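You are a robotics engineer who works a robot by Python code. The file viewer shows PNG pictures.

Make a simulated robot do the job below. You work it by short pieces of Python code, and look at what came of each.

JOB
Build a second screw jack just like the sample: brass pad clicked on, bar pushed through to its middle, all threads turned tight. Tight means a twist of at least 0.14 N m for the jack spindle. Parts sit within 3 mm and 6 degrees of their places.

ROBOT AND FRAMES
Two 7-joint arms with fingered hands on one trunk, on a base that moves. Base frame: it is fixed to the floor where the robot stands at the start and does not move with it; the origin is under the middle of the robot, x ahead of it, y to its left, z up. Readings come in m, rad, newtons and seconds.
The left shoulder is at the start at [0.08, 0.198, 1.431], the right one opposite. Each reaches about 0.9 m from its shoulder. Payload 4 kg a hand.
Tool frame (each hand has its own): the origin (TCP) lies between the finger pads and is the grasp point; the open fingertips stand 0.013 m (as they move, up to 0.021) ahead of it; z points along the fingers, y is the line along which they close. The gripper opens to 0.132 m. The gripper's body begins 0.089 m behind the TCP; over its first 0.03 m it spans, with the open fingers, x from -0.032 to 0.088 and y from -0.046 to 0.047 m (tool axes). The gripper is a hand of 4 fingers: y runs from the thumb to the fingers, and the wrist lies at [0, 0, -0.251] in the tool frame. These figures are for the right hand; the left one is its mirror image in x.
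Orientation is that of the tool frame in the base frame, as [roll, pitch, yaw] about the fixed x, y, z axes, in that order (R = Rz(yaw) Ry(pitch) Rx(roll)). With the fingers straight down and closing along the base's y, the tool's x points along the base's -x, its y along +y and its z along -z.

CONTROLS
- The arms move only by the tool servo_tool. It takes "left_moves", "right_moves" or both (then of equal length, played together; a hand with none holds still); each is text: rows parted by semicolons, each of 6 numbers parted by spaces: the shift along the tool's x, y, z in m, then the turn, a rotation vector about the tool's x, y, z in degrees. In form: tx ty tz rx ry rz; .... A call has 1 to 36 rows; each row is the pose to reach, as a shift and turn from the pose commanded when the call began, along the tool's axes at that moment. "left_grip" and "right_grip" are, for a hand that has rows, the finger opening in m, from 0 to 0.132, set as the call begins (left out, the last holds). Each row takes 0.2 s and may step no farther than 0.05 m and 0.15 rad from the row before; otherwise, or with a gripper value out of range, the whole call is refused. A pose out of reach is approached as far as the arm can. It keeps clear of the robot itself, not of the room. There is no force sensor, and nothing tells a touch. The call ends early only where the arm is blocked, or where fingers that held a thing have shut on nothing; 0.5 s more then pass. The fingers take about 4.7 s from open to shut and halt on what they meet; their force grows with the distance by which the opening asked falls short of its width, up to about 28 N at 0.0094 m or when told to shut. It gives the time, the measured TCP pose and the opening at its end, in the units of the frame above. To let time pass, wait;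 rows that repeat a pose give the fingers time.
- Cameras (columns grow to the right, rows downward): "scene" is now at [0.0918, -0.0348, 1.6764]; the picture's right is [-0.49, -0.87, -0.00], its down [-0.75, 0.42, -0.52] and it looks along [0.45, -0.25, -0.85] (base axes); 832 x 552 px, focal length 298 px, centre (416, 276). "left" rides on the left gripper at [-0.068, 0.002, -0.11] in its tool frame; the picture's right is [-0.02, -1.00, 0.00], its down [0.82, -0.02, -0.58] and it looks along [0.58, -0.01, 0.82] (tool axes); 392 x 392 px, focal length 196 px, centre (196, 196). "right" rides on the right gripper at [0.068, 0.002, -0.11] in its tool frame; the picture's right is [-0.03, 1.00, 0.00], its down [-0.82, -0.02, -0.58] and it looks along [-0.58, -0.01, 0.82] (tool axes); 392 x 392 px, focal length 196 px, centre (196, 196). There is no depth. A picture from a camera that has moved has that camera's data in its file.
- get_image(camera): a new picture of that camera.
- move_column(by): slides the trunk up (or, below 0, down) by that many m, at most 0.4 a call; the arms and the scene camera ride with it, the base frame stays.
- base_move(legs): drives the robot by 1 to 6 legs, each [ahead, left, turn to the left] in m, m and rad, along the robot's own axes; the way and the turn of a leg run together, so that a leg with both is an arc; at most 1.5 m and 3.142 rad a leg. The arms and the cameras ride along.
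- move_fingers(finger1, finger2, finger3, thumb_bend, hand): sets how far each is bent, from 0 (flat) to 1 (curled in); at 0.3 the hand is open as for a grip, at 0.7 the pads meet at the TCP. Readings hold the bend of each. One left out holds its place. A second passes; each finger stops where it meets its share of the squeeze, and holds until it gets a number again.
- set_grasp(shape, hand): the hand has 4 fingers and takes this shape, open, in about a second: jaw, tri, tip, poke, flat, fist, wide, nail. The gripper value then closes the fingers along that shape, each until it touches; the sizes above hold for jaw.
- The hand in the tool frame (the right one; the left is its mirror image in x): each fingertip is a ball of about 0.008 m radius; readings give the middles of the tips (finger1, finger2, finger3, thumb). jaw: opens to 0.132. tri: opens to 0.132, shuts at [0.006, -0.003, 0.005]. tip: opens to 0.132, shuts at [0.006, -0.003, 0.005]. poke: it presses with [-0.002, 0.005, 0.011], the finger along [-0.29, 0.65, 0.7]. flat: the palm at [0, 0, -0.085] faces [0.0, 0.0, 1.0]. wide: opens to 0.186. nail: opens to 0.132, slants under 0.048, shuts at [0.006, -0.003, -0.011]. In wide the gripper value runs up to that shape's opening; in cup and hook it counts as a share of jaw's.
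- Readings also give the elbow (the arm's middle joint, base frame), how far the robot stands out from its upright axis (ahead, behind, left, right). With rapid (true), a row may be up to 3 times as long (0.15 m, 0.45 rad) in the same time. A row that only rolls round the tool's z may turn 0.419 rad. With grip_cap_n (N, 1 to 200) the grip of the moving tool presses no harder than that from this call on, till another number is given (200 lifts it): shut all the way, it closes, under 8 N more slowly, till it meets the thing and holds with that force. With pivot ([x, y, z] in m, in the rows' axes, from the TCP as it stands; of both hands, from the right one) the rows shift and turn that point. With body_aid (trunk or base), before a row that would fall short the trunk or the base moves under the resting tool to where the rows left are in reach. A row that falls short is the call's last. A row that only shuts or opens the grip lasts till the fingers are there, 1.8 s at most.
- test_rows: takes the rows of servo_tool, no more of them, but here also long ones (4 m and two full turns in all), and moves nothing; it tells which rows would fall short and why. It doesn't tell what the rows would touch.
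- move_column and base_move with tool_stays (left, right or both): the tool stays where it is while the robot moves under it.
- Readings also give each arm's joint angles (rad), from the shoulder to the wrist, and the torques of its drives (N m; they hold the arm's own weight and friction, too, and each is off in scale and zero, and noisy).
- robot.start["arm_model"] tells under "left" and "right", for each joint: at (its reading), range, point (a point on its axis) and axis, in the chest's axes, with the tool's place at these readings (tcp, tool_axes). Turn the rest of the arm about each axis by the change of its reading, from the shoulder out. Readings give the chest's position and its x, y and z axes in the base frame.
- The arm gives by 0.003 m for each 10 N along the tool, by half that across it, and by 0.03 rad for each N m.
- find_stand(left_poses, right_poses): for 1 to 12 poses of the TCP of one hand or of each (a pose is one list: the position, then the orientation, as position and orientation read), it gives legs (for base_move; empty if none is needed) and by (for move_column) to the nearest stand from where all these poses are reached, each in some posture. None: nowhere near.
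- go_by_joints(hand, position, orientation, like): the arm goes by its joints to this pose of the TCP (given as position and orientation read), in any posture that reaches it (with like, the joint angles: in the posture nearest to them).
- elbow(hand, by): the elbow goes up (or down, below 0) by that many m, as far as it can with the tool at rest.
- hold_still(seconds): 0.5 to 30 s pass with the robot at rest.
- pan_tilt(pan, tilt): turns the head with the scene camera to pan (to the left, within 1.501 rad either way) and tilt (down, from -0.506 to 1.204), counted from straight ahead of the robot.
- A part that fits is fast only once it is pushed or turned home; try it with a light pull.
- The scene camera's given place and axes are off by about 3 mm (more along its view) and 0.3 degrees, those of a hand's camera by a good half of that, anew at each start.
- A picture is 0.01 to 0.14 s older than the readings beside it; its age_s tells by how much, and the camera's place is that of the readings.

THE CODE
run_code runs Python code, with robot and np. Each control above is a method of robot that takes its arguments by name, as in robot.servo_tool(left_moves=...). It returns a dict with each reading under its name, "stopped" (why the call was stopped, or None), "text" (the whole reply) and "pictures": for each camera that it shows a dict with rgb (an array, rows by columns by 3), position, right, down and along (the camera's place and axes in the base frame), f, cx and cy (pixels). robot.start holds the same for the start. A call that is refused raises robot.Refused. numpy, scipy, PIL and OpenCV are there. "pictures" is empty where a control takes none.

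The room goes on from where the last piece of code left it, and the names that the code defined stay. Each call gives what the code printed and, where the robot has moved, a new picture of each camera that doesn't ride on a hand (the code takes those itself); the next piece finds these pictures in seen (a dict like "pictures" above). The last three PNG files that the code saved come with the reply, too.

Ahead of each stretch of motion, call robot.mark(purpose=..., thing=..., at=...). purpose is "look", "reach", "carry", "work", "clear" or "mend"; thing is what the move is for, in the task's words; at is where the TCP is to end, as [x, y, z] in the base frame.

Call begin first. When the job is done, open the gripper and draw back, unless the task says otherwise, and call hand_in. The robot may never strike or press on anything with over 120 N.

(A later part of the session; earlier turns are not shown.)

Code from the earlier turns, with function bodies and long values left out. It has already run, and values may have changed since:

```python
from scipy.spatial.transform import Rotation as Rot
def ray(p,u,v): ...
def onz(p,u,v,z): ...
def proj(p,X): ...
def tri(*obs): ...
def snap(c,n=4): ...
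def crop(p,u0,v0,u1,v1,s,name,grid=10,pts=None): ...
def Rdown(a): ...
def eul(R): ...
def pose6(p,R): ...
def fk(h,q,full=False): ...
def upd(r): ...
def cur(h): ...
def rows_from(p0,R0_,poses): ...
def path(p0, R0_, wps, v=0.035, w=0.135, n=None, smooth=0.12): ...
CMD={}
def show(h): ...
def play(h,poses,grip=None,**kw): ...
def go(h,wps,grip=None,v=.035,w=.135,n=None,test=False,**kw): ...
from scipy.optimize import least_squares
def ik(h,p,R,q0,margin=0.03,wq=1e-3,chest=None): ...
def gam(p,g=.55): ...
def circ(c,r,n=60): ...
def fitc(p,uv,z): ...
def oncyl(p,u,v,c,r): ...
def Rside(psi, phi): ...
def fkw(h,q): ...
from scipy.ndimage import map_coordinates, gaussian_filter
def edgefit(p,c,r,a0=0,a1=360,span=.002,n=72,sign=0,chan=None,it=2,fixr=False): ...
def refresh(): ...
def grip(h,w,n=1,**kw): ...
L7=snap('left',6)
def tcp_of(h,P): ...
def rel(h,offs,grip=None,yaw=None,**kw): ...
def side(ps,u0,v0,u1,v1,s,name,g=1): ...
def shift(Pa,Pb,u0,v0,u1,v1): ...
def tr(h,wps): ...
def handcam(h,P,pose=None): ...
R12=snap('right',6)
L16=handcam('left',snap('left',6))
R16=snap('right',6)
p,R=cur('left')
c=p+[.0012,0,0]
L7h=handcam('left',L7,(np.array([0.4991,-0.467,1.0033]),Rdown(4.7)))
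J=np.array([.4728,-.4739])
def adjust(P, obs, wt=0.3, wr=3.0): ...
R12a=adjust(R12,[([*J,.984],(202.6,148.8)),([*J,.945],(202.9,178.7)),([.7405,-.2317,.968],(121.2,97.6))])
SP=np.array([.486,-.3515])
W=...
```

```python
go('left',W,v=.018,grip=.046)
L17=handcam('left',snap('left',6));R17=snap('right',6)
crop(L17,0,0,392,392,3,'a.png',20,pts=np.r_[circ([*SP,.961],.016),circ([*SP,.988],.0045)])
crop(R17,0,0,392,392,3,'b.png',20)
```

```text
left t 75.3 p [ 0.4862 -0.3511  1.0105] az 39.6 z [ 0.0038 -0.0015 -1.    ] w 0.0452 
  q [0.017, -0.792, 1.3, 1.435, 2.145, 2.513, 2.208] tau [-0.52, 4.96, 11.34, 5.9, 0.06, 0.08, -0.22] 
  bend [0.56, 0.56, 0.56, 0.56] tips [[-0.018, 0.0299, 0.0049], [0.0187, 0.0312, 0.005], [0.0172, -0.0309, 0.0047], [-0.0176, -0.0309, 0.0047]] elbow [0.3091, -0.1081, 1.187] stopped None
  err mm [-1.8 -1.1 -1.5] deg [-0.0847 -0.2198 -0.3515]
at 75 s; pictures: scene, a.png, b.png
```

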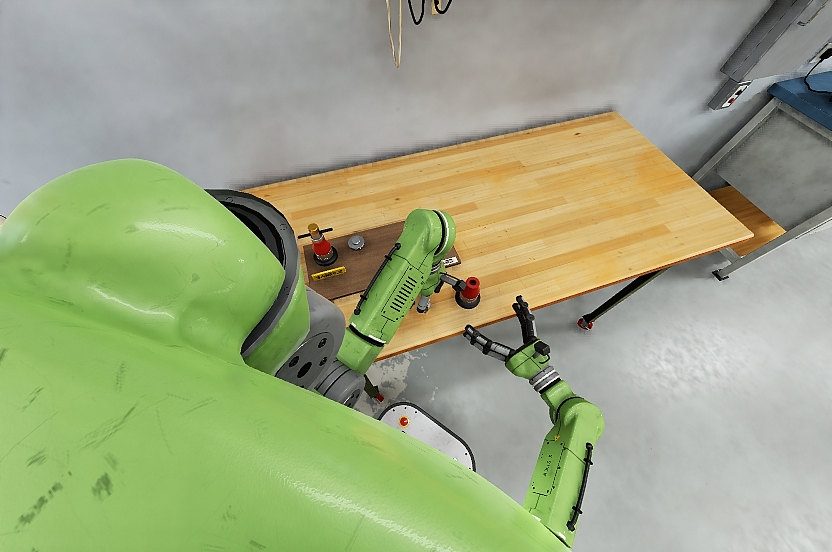

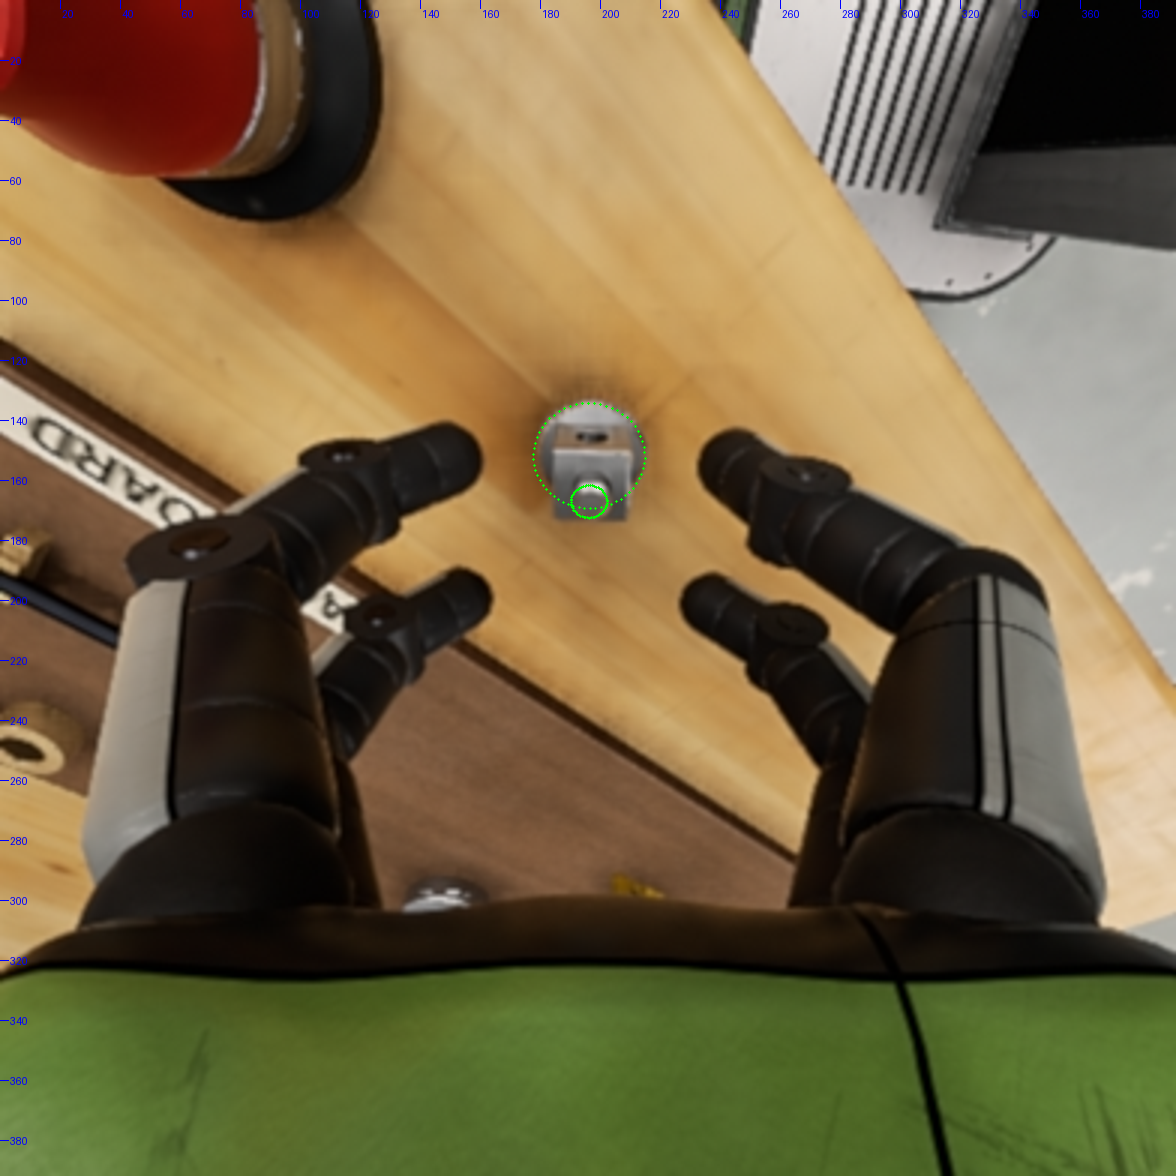

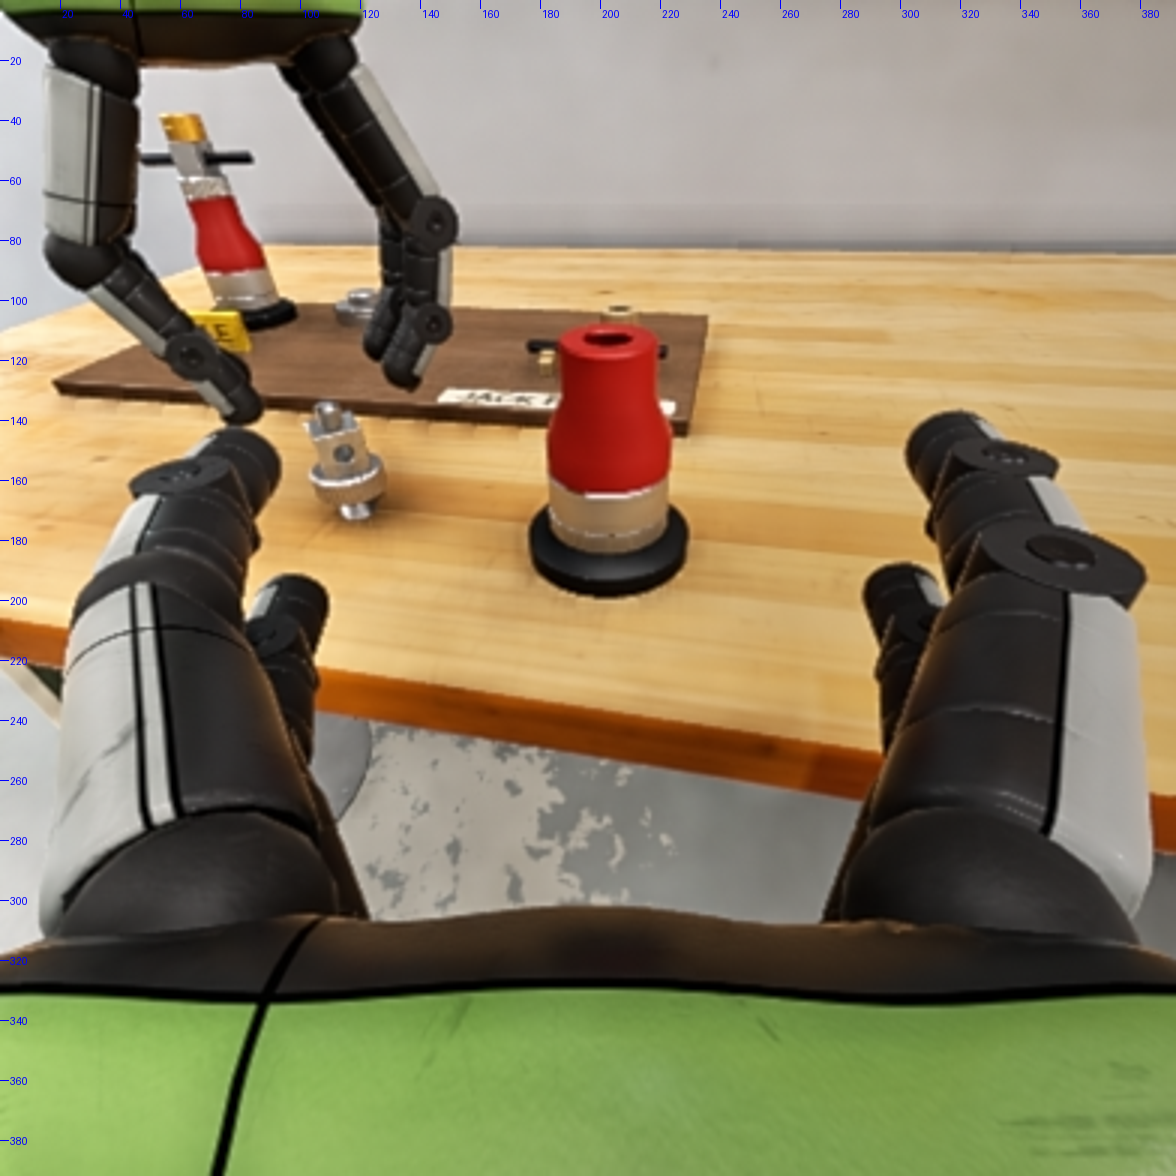

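```python
show('right')
R17h=handcam('right',R17);print(R17h['position']-R17['position'])
def profile(P,c,zs,chan=(1,-1,0),rmax=.03):
    # left and right outline of an upright round part, as offsets from c across the view
    d=np.r_[c[:2]-P['position'][:2],0];d/=np.linalg.norm(d);s=np.array([-d[1],d[0],0]);im=P['rgb'].astype(float);im=(im@np.array(chan,float))/(im.sum(2)+30);out=[]
    for z in zs:
        row=[z]
        for sg in(1,-1):
            rr=np.linspace(.008,rmax,200);q=proj(P,np.r_[c[:2],z]+sg*rr[:,None]*s)
            v=gaussian_filter(map_coordinates(im,[q[:,1]-.5,q[:,0]-.5],order=1),4);row.append(rr[np.argmin(np.gradient(v))])
        out.append(row)
    return np.array(out)
for dz in(0,.003,.006,.009):
    c,r,e=fitc(R17h,[(178.5,187),(203,199.3),(227,187.5)],.937+dz);a=edgefit(R17h,c,r,a0=115,a1=265)
    c,r,e=fitc(R17h,[(186.5,114),(203,108),(218.7,114)],1.024+dz);b=edgefit(R17h,c,r,a0=-75,a1=95,span=.003,chan=[1,-1,0])
    print(dz,a[:3],b[:3],onz(R17h,202.7,113,1.024+dz))
print(profile(R17h,np.array([.468,-.476]),np.arange(.985,1.03,.003)))
crop(L17,165,120,230,185,14,'a.png',5,pts=np.r_[circ([*SP,.961],.015),circ([*SP,.988],.0045,20)])
```

```text
right t 75.3 p [ 0.3717 -0.4844  1.0143] az 8.0 z [ 0.9818  0.1682 -0.0886] w 0.132 
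  q [-0.01, -0.6, 0.56, 1.433, 1.929, -1.307, 0.213] tau [-0.1, 3.07, 6.05, 6.13, 0.88, 0.19, -0.04] 
  bend [0.3, 0.3, 0.3, 0.3] tips [[0.0176, 0.0731, 0.0044], [-0.0176, 0.0744, 0.0052], [-0.0179, -0.074, 0.005], [0.0182, -0.0736, 0.005]] elbow [-0.0471, -0.2921, 1.1264] stopped None
[-0.0001  0.0022  0.0003]
0 (array([ 0.4787, -0.4731,  0.937 ]), np.float64(0.03443253193158309), np.float64(0.0002179295262617377)) (array([ 0.4868, -0.4723,  1.024 ]), np.float64(0.01729589474139359), np.float64(0.00028991183825116673)) [ 0.4859 -0.4726  1.024 ]
0.003 (array([ 0.4745, -0.4737,  0.94  ]), np.float64(0.03372671517289306), np.float64(0.00019603299467263122)) (array([ 0.4772, -0.4737,  1.027 ]), np.float64(0.016533647939226966), np.float64(0.00027348845675101256)) [ 0.4764 -0.474   1.027 ]
0.006 (array([ 0.4705, -0.4743,  0.943 ]), np.float64(0.03304412697644219), np.float64(0.00018940856260309114)) (array([ 0.4677, -0.4751,  1.03  ]), np.float64(0.015723581696755314), np.float64(0.0002790476694743242)) [ 0.4668 -0.4754  1.03  ]
0.009 (array([ 0.4666, -0.4749,  0.946 ]), np.float64(0.03245411565123941), np.float64(0.00019738980531027947)) (array([ 0.4581, -0.4765,  1.033 ]), np.float64(0.014940003913285182), np.float64(0.00018956259228940751)) [ 0.4573 -0.4768  1.033 ]
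[[0.985  0.0233 0.0218]
 [0.988  0.0233 0.0217]
 [0.991  0.023  0.0216]
 [0.994  0.0229 0.0215]
 [0.997  0.0225 0.0205]
 [1.     0.0207 0.0193]
 [1.003  0.0198 0.0183]
 [1.006  0.0186 0.0166]
 [1.009  0.017  0.016 ]
 [1.012  0.0164 0.0151]
 [1.015  0.0163 0.015 ]
 [1.018  0.0164 0.0149]
 [1.021  0.0166 0.015 ]
 [1.024  0.0165 0.0177]
 [1.027  0.0184 0.0153]
 [1.03   0.0087 0.0145]]
at 75 s; pictures: a.png
```

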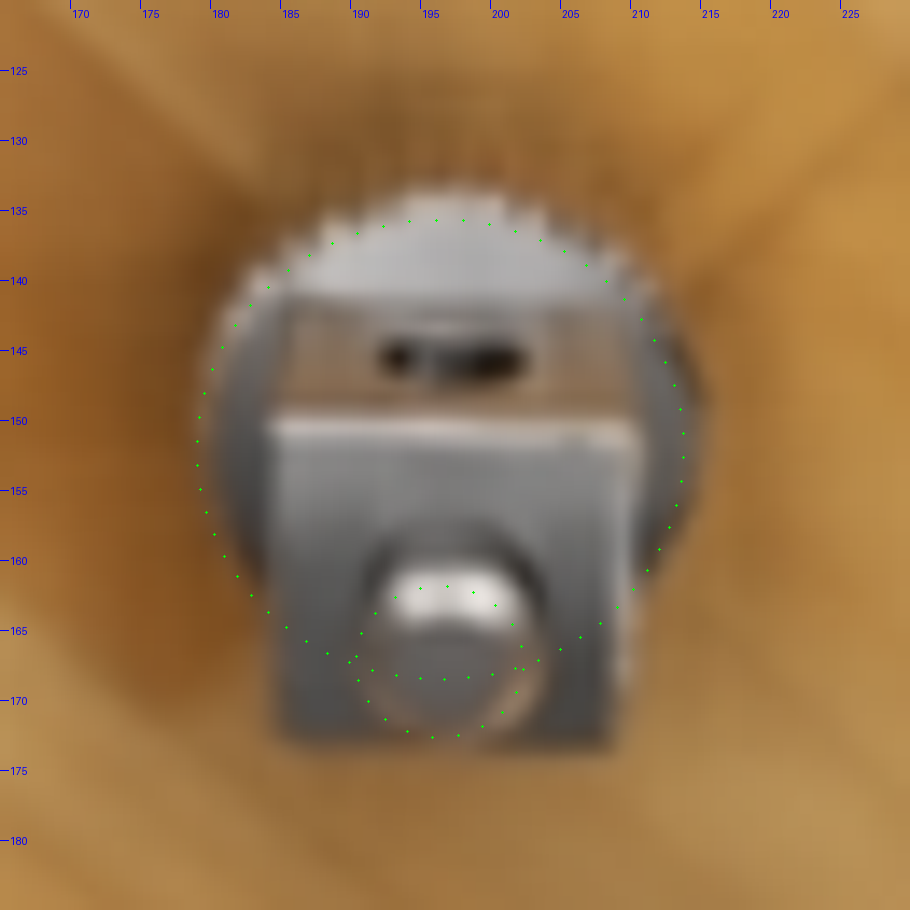

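```python
def play2(PL,PR,gl=None,gr=None,test=False,**kw):
    a={}
    for h,ps,g in(('left',PL,gl),('right',PR,gr)):
        a[h+'_moves']=rows_from(*(CMD.get(h) or cur(h)),ps)
        if g is not None and not test:a[h+'_grip']=g
    if test: print(robot.test_rows(**a)['text']);return
    r=upd(robot.servo_tool(**a,**kw))
    if r['stopped']:print(r['text'][:500])
    for h,ps in(('left',PL),('right',PR)):
        CMD[h]=ps[-1] if not r['stopped'] else None
        show(h);p,R=cur(h);print('  err mm',(p-ps[-1][0])*1000,'deg',np.degrees(Rot.from_matrix(R@ps[-1][1].T).as_rotvec()))
    return r
RH=Rside(10,3);JR=np.array([.4735,-.4742]);PH=np.r_[JR,.980]-RH[:,2]*.005
SPc=np.array([.4853,-.3518])
PL=path(*CMD['left'],[([*SPc,1.0],Rdown(40)),([*SPc,.9615],Rdown(40))],v=.01,n=9)
PR=path(*cur('right'),[(PH-RH[:,2]*.04,RH),(PH,RH)],v=.015,n=9)
play2(PL,PR,test=True)
robot.mark(purpose='reach',thing='jack spindle with the left hand, red body with the right',at=[*SPc,.9615])
play2(PL,PR,.036,.068)
L18=handcam('left',snap('left',6));R18=handcam('right',snap('right',6))
p,R=cur('left');c=p+R@[.0012,0,0]
crop(L18,130,125,260,235,8,'a.png',10,pts=np.r_[circ([*c[:2],.961],.016),circ([*c[:2],.950],.016),circ([*c[:2],.988],.0045,20)])
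p,R=cur('right');c=p+R@[0,0,.005]
crop(R18,0,0,392,392,3,'b.png',20,pts=np.r_[circ([*c[:2],1.028],.0163),circ([*c[:2],.980],.024),circ([*c[:2],.949],.034)])
```

```text
every row is in reach
left fingertips at the last pose, as now bent (base frame): [[0.49, -0.387, 0.956], [0.518, -0.364, 0.956], [0.479, -0.317, 0.956], [0.451, -0.34, 0.956]]
right fingertips at the last pose, as now bent (base frame): [[0.488, -0.547, 0.998], [0.486, -0.548, 0.962], [0.46, -0.402, 0.961], [0.461, -0.402, 0.997]]
left t 78.3 p [ 0.484  -0.3502  0.9619] az 39.6 z [ 0.0038 -0.0015 -1.    ] w 0.0356 
  q [0.012, -0.705, 1.087, 1.471, 2.271, 2.344, 2.337] tau [-0.46, 4.99, 10.31, 6.43, 0.07, 0.06, -0.15] 
  bend [0.59, 0.59, 0.59, 0.59] tips [[-0.0167, 0.0261, 0.0045], [0.0184, 0.0265, 0.005], [0.0183, -0.0256, 0.0052], [-0.0174, -0.0259, 0.0047]] elbow [0.3051, -0.1046, 1.1616] stopped None
  err mm [-1.3  1.6  0.4] deg [-0.0847 -0.2198 -0.3515]
right t 78.3 p [ 0.4667 -0.4757  0.9802] az 12.4 z [ 0.9824  0.1781 -0.0567] w 0.0682 
  q [-0.297, -0.304, 0.429, 1.173, 2.004, -0.997, -0.049] tau [0.36, 7.37, 6.87, 5.97, 0.77, -0.1, -0.04] 
  bend [0.49, 0.49, 0.49, 0.49] tips [[0.0181, 0.0421, 0.0051], [-0.0184, 0.0424, 0.0043], [-0.0176, -0.042, 0.0051], [0.0177, -0.0422, 0.0057]] elbow [-0.0055, -0.3472, 1.1116] stopped None
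  err mm [-1.8827 -0.6329 -0.0617] deg [-0.1615  0.2271  0.2824]
at 78 s; pictures: scene, a.png, b.png
```

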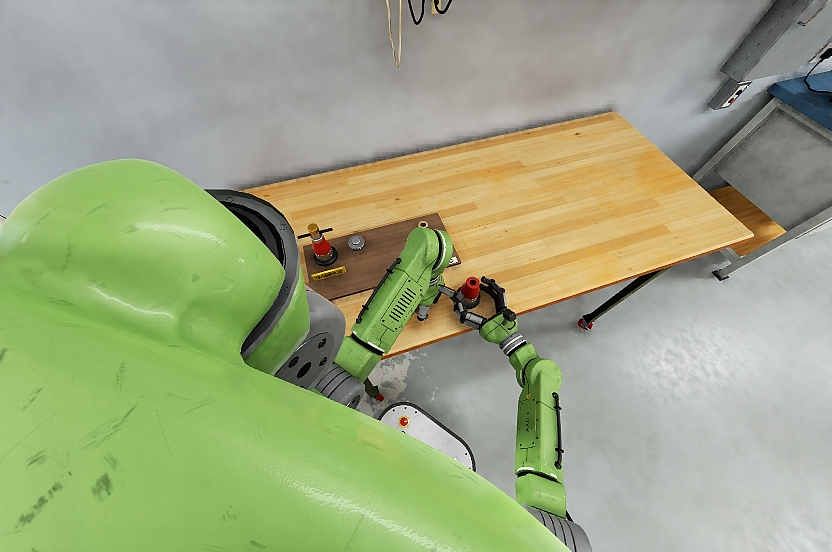

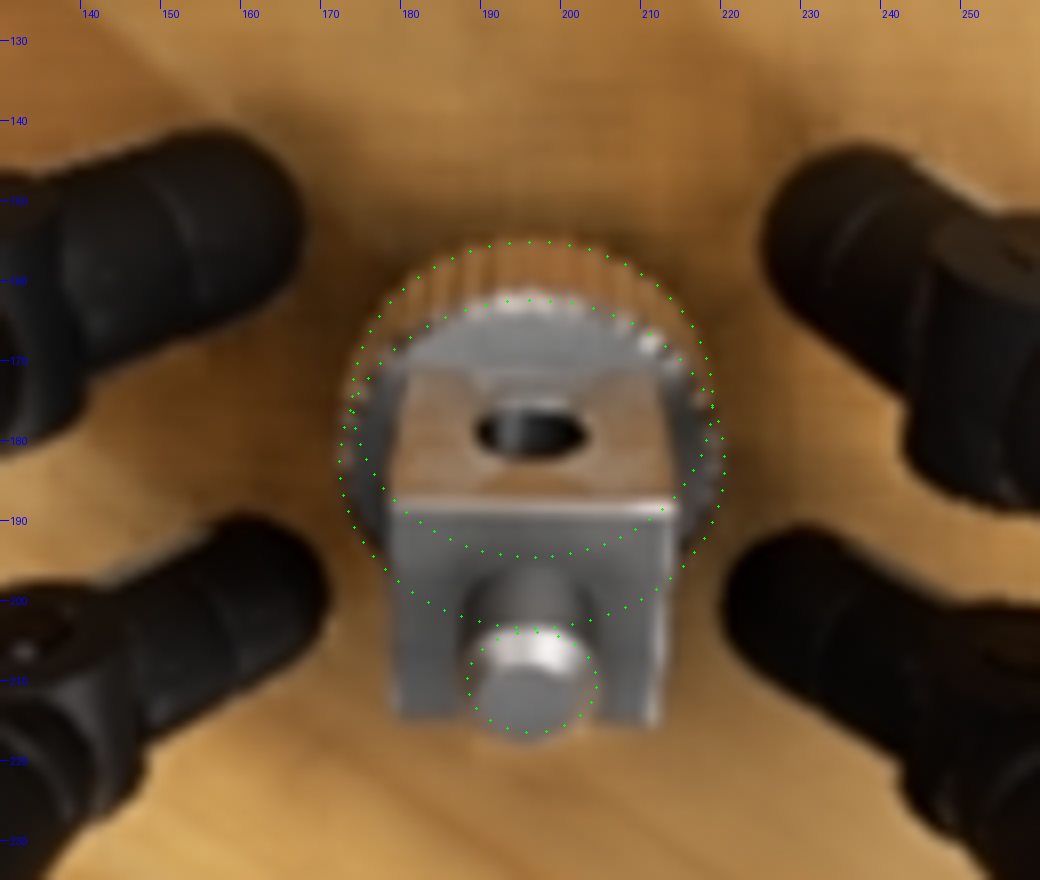

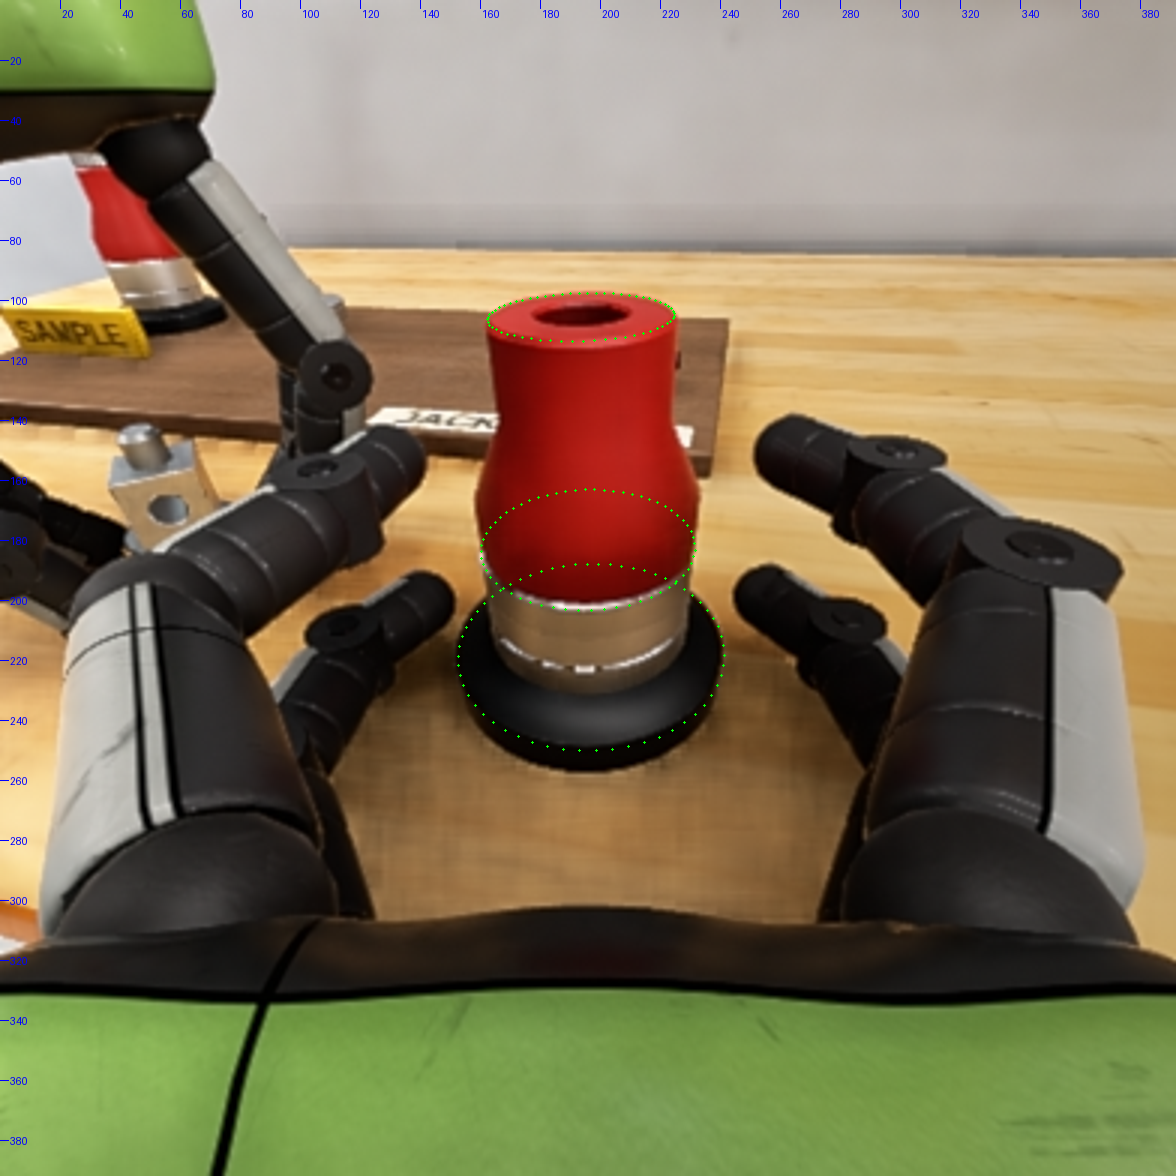

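```python
play2([CMD['left']],[CMD['right']],0.0,.032,grip_cap_n=200)
L19=handcam('left',snap('left',6));R19=handcam('right',snap('right',6))
p,R=cur('left');c=p+R@[.0012,0,0]
crop(L19,130,125,260,235,8,'a.png',10,pts=np.r_[circ([*c[:2],.961],.016),circ([*c[:2],.950],.016),circ([*c[:2],.988],.0045,20)])
p,R=cur('right');c=p+R@[0,0,.005]
crop(R19,0,0,392,392,3,'b.png',20,pts=np.r_[circ([*c[:2],1.028],.0163),circ([*c[:2],.980],.024),circ([*c[:2],.949],.034)])
```

```text
left t 80.4 p [ 0.4852 -0.351   0.961 ] az 39.6 z [ 0.0032 -0.0007 -1.    ] w 0.0094 
  q [0.012, -0.703, 1.086, 1.471, 2.271, 2.342, 2.339] tau [-0.24, 5.68, 11.32, 6.74, 0.01, 0.03, -0.22] 
  bend [0.68, 0.71, 0.72, 0.67] tips [[-0.0177, 0.0121, 0.0041], [0.0181, 0.0066, 0.0025], [0.0178, -0.0045, 0.0038], [-0.0204, -0.011, 0.0029]] elbow [0.3051, -0.1046, 1.1616] stopped None
  err mm [-0.1  0.8 -0.5] deg [-0.0407 -0.1831 -0.3515]
right t 80.4 p [ 0.469  -0.4755  0.9805] az 14.2 z [ 0.9817  0.182  -0.0567] w 0.0421 
  q [-0.298, -0.302, 0.428, 1.173, 2.005, -0.995, -0.052] tau [1.01, 7.98, 7.15, 6.48, 0.95, 0.34, 0.0] 
  bend [0.6, 0.58, 0.57, 0.57] tips [[0.0178, 0.0265, 0.0038], [-0.0184, 0.0277, 0.0037], [-0.0185, -0.0287, 0.0049], [0.0196, -0.0271, 0.0042]] elbow [-0.0045, -0.3463, 1.1075] stopped None
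  err mm [ 0.4173 -0.4329  0.2383] deg [-0.2475  0.2069  0.5139]
at 80 s; pictures: scene, a.png, b.png
```

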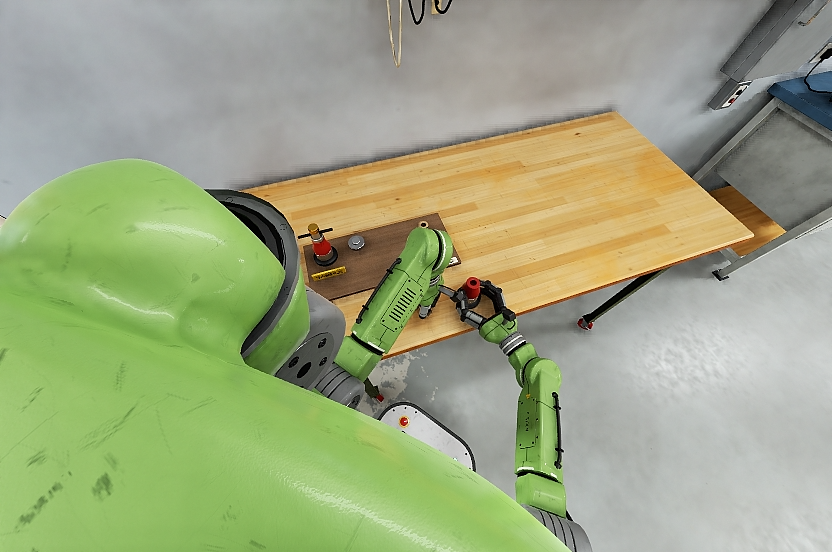

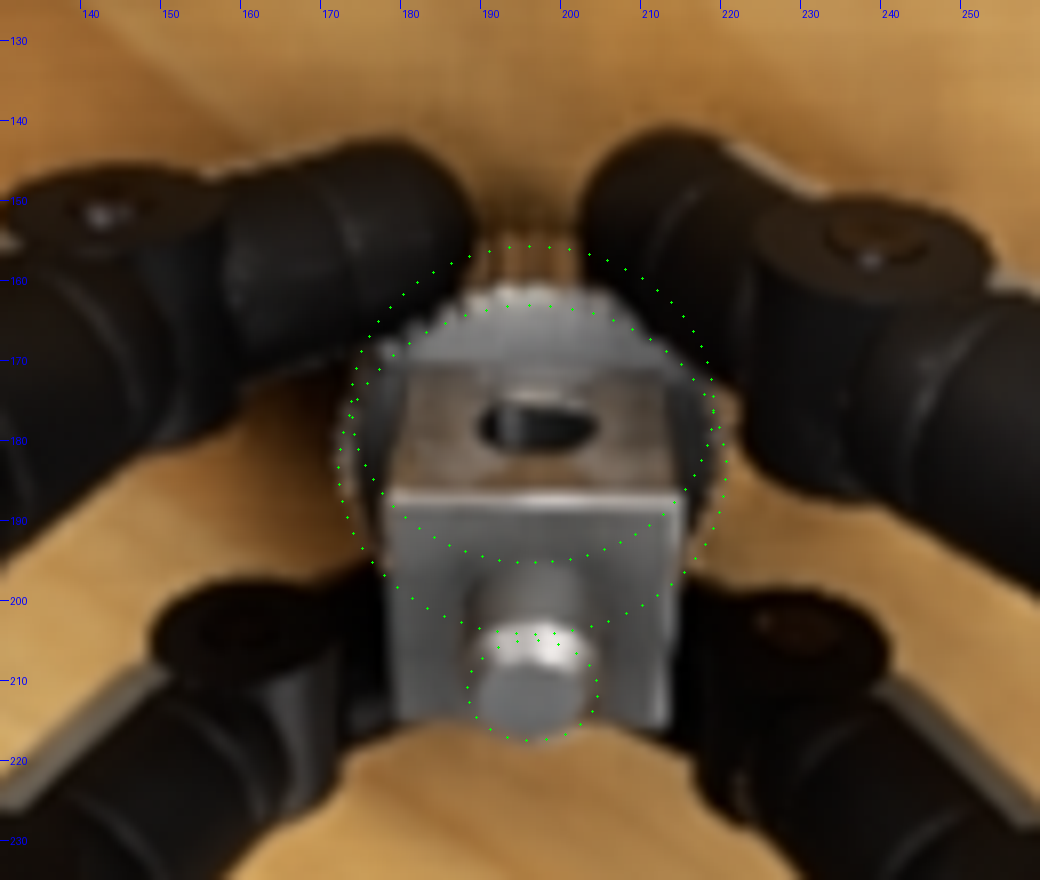

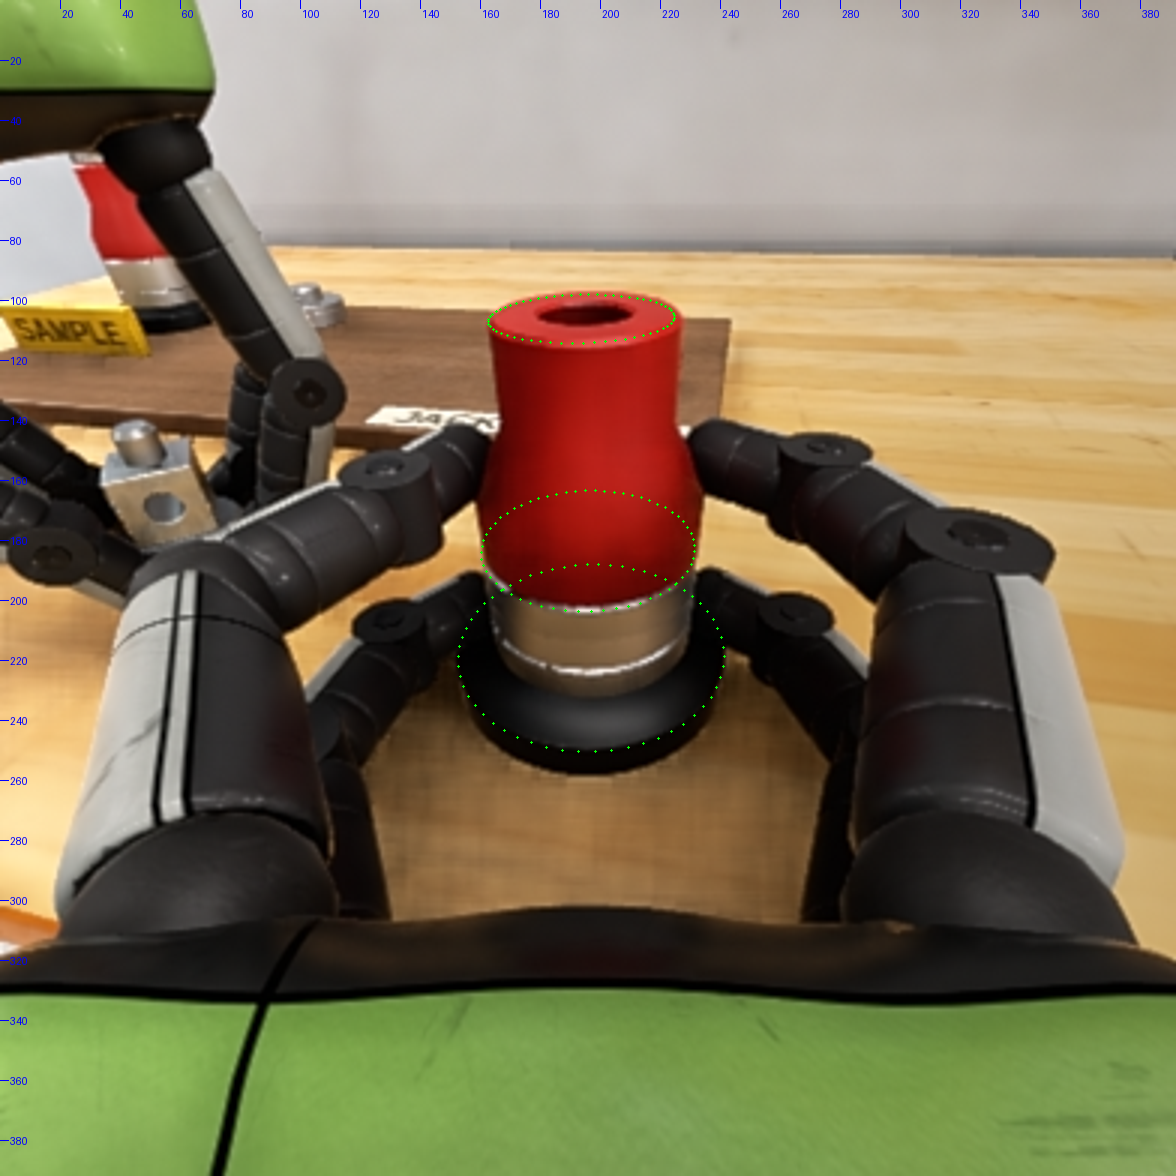

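```python
JT=np.array([.4722,-.4737])
robot.mark(purpose='carry',thing='jack spindle into the red body',at=[*JT,1.046])
W=[([.486,-.352,.99],Rdown(41)),([.492,-.375,1.035],Rdown(50)),([.485,-.425,1.063],Rdown(62)),([.4735,-.467,1.064],Rdown(71)),([*JT,1.054],Rdown(72))]
go('left',W,v=.02,test=True)
go('left',W,v=.02)
L20=handcam('left',snap('left',6));R20=handcam('right',snap('right',6))
p,R=cur('left');c=p+R@[.0006,0,0]
crop(L20,130,105,260,235,8,'a.png',10,pts=np.r_[circ(c,.016),circ(c-[0,0,.011],.016),circ(c+[0,0,.027],.0045,20),circ([*c[:2],1.024],.0163)])
crop(R20,110,0,280,140,7,'b.png',10)
```

```text
12 every row is in reach
left fingertips at the last pose, as now bent (base frame): [[0.477, -0.495, 1.05], [0.482, -0.458, 1.051], [0.472, -0.455, 1.05], [0.454, -0.489, 1.051]]
left t 83.2 p [ 0.4695 -0.4744  1.0531] az 72.0 z [ 0.0007  0.004  -1.    ] w 0.0084 
  q [-0.204, -0.337, 1.265, 1.098, 1.953, 2.742, 2.803] tau [-0.38, 9.67, 12.82, 6.94, 0.15, -0.02, -0.1] 
  bend [0.69, 0.72, 0.72, 0.67] tips [[-0.0172, 0.0109, 0.0039], [0.0176, 0.0044, 0.0023], [0.0178, -0.0045, 0.0038], [-0.0194, -0.0089, 0.0028]] elbow [0.3539, -0.206, 1.202] stopped None
  err mm [-2.7 -0.7 -0.9] deg [ 0.2285 -0.0385  0.0209]
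at 83 s; pictures: scene, a.png, b.png
```

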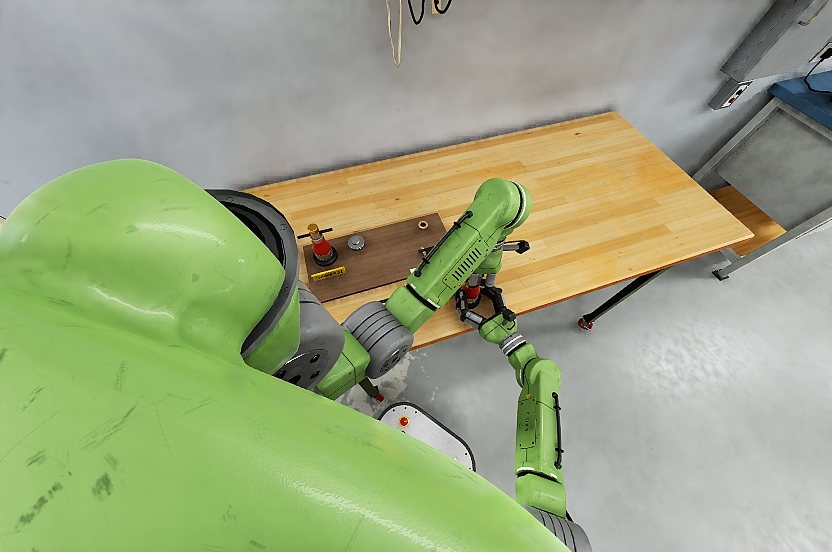

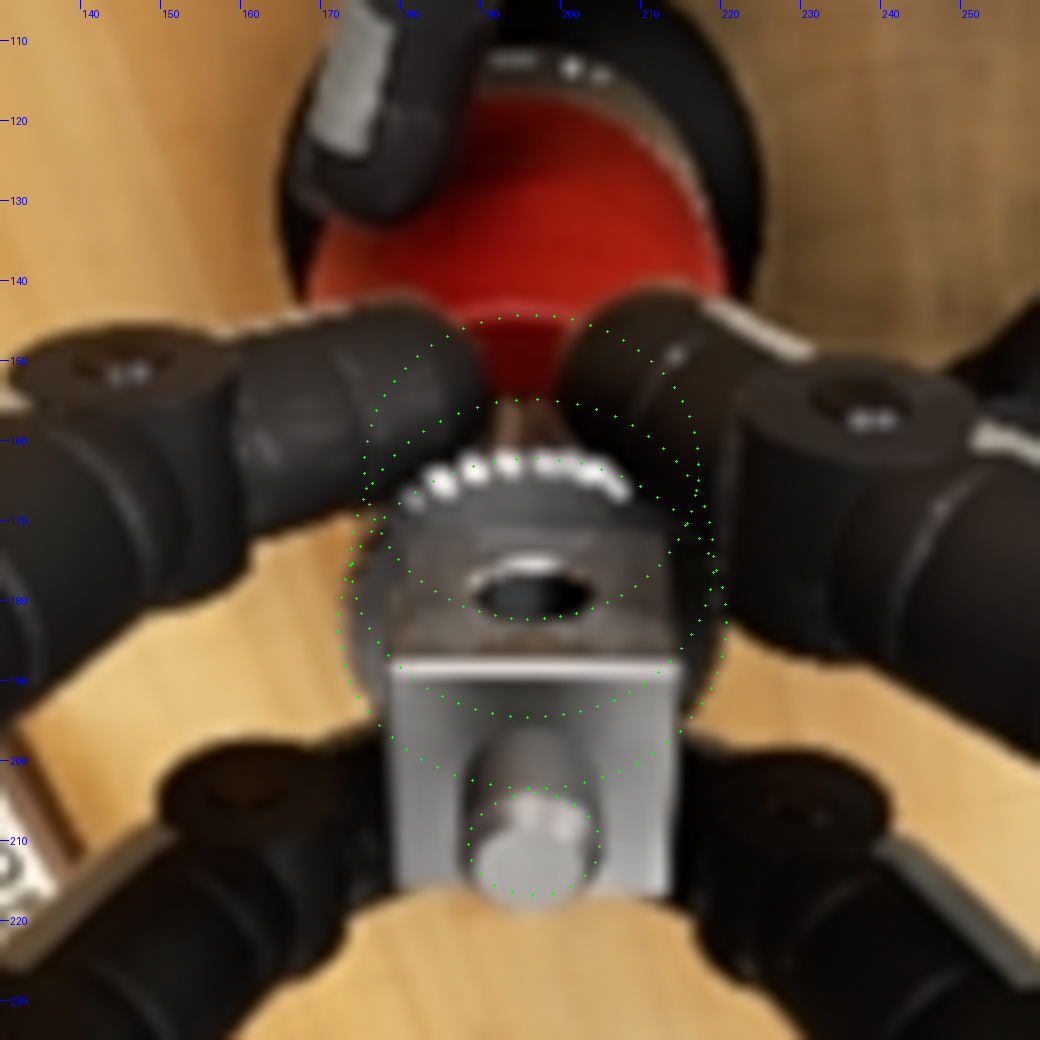

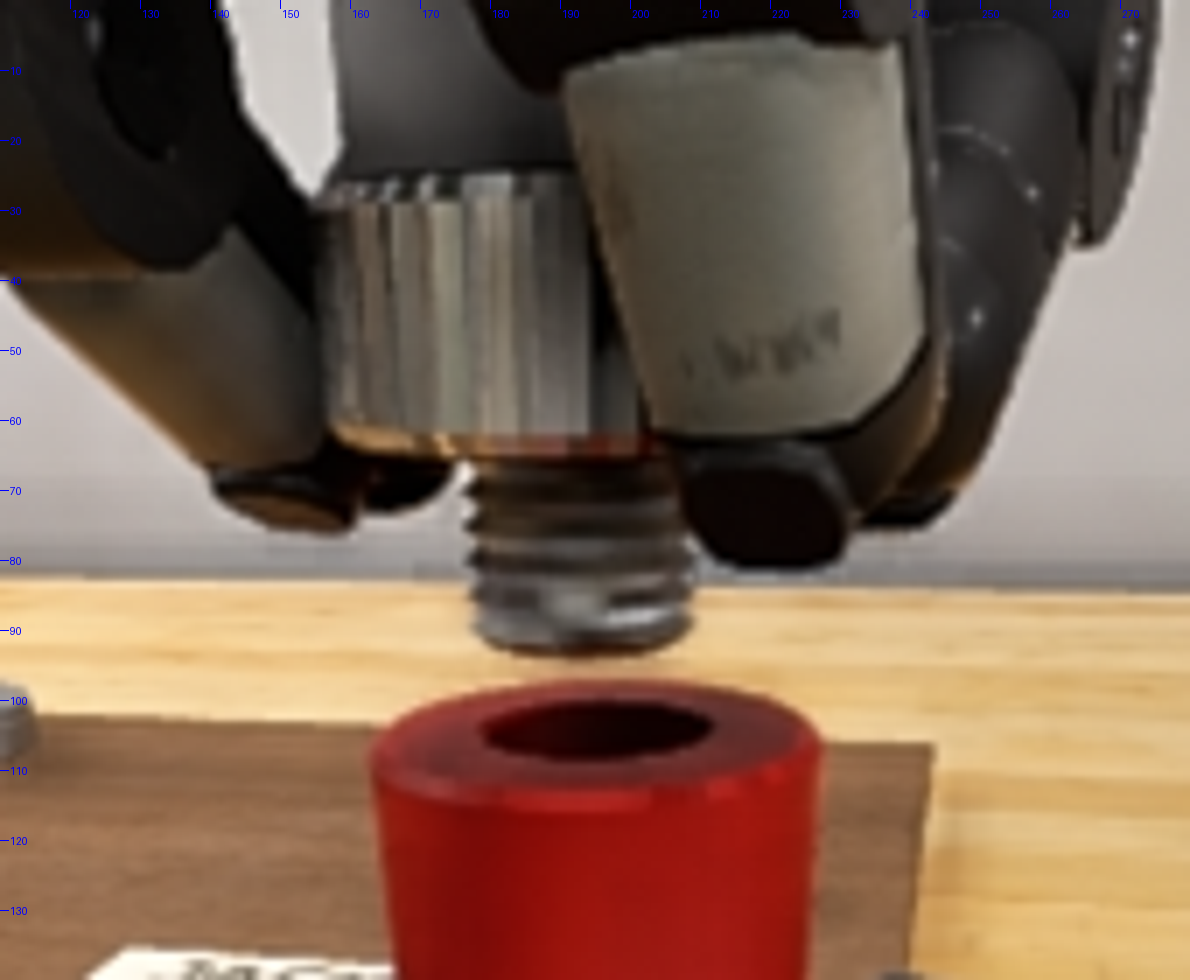

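```python
rel('left',[[.0008,-.0009,z] for z in(-.002,-.005,-.0075,-.0095,-.011)])
def look(tag=None,la=(130,105,260,235),ra=(110,0,280,140)):
    L=handcam('left',snap('left',4));Rr=handcam('right',snap('right',4))
    crop(L,*la,max(2,900//(la[3]-la[1])),'a.png',10);crop(Rr,*ra,max(2,900//(ra[3]-ra[1])),'b.png',10);return L,Rr
L21,R21=look()
```

```text
left t 84.3 p [ 0.4715 -0.4736  1.044 ] az 72.0 z [ 0.0034 -0.0011 -1.    ] w 0.0082 
  q [-0.202, -0.316, 1.21, 1.127, 1.979, 2.712, 2.824] tau [-0.5, 9.92, 10.95, 5.5, 0.3, 0.03, -0.01] 
  bend [0.69, 0.72, 0.72, 0.67] tips [[-0.0174, 0.0116, 0.0032], [0.0176, 0.0044, 0.0023], [0.0178, -0.0045, 0.0038], [-0.0194, -0.0089, 0.0028]] elbow [0.3538, -0.2069, 1.1958] stopped None
  err mm [-1.5  1.   1. ] deg [-0.0637 -0.1957 -0.0365]
at 84 s; pictures: scene, a.png, b.png
```

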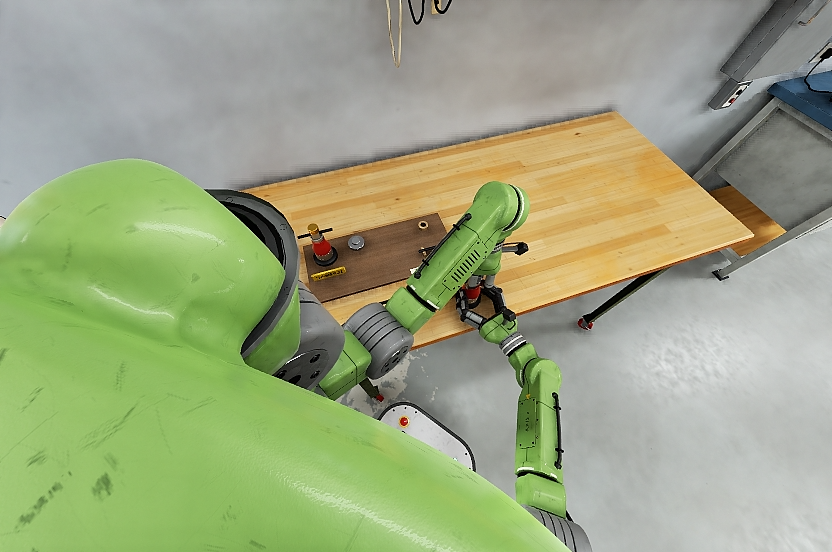

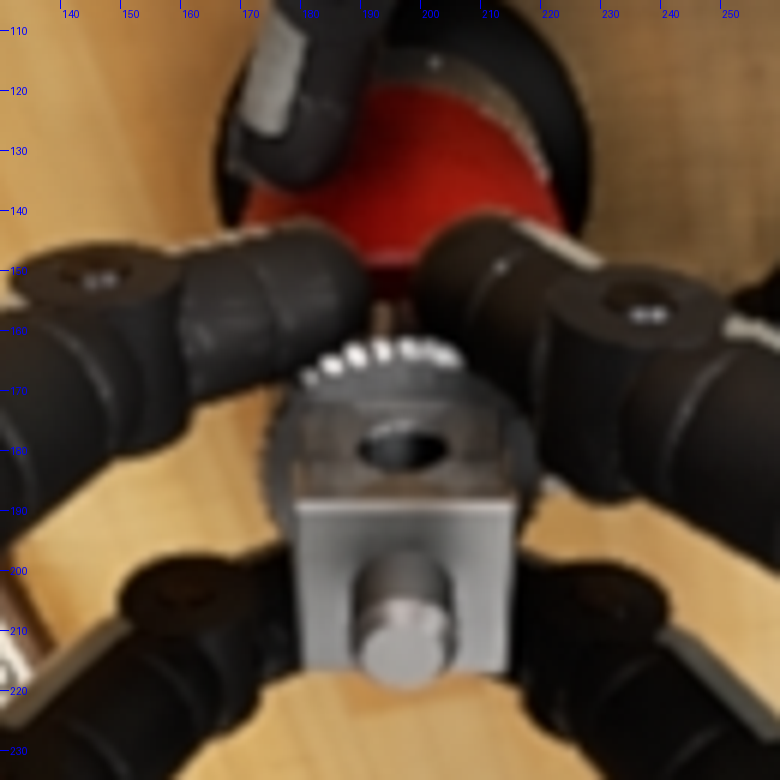

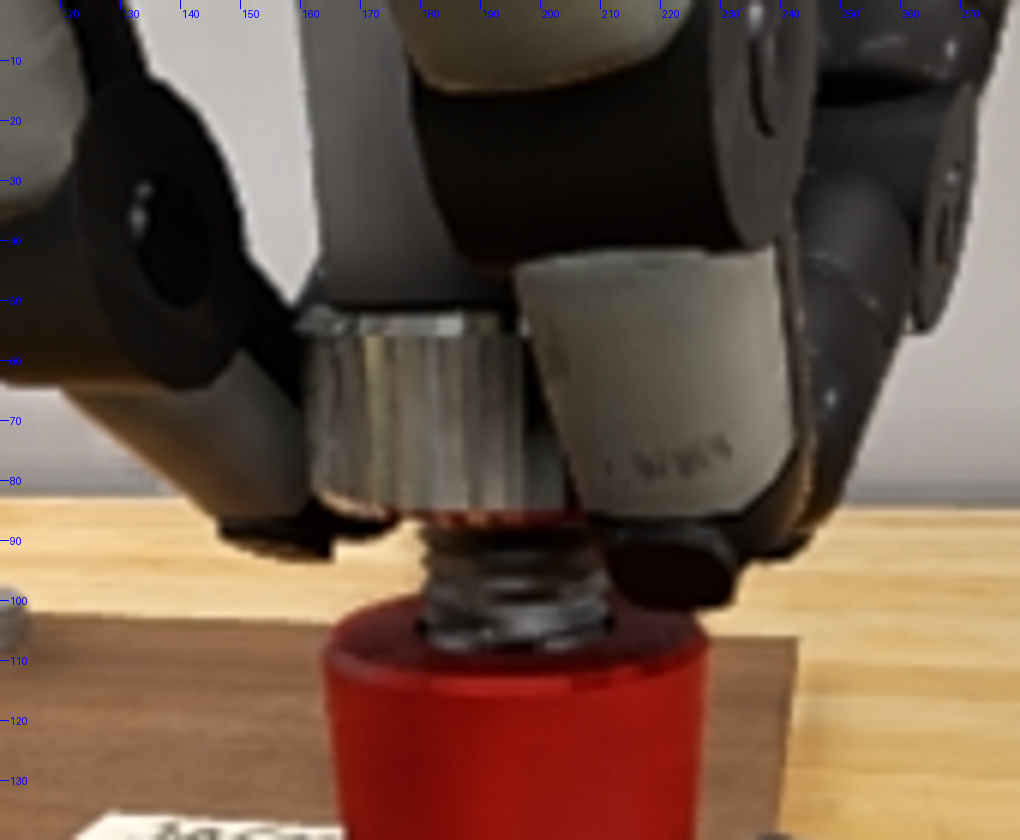

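```python
def stroke(deg,dz,step=20,grip=None,test=False,dxy=(0,0),**kw):
    n=int(np.ceil(abs(deg)/step+1.3));wt=np.ones(n)
    if n>3: wt[0]=.5;wt[-1]=.4;wt[-2]=.8
    s=np.cumsum(wt)/wt.sum();pc,Rc=CMD['left']
    ps=[(pc+np.r_[dxy,dz]*f,Rot.from_euler('z',deg*f,degrees=True).as_matrix()@Rc) for f in s]
    if test: print(robot.test_rows(left_moves=rows_from(pc,Rc,ps))['text']);return
    return play('left',ps,grip,**kw)
robot.mark(purpose='work',thing='screw the jack spindle into the body',at=[*JT,1.036])
stroke(-320,-.0025,test=True)
try:
    stroke(-320,-.0025)
except robot.Refused as e: print('refused',e)
L22,R22=look()
```

```text
every row is in reach
left fingertips at the last pose, as now bent (base frame): [[0.489, -0.487, 1.037], [0.47, -0.456, 1.037], [0.46, -0.46, 1.036], [0.471, -0.497, 1.037]]
left t 88.4 p [ 0.4698 -0.4756  1.0419] az 111.7 z [-0.002  -0.0019 -1.    ] w 0.0081 
  q [-0.201, -0.457, 1.545, 0.801, 2.217, 2.423, -2.531] tau [-0.11, 9.74, 11.43, 5.75, -0.05, -0.65, -0.23] 
  bend [0.69, 0.72, 0.72, 0.67] tips [[-0.0174, 0.0116, 0.0032], [0.0176, 0.0044, 0.0023], [0.0178, -0.0045, 0.0038], [-0.0202, -0.0077, 0.0022]] elbow [0.3487, -0.1976, 1.2333] stopped None
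  err mm [-3.2 -1.   1.4] deg [-0.1085  0.1165 -0.2733]
at 88 s; pictures: scene, a.png, b.png
```

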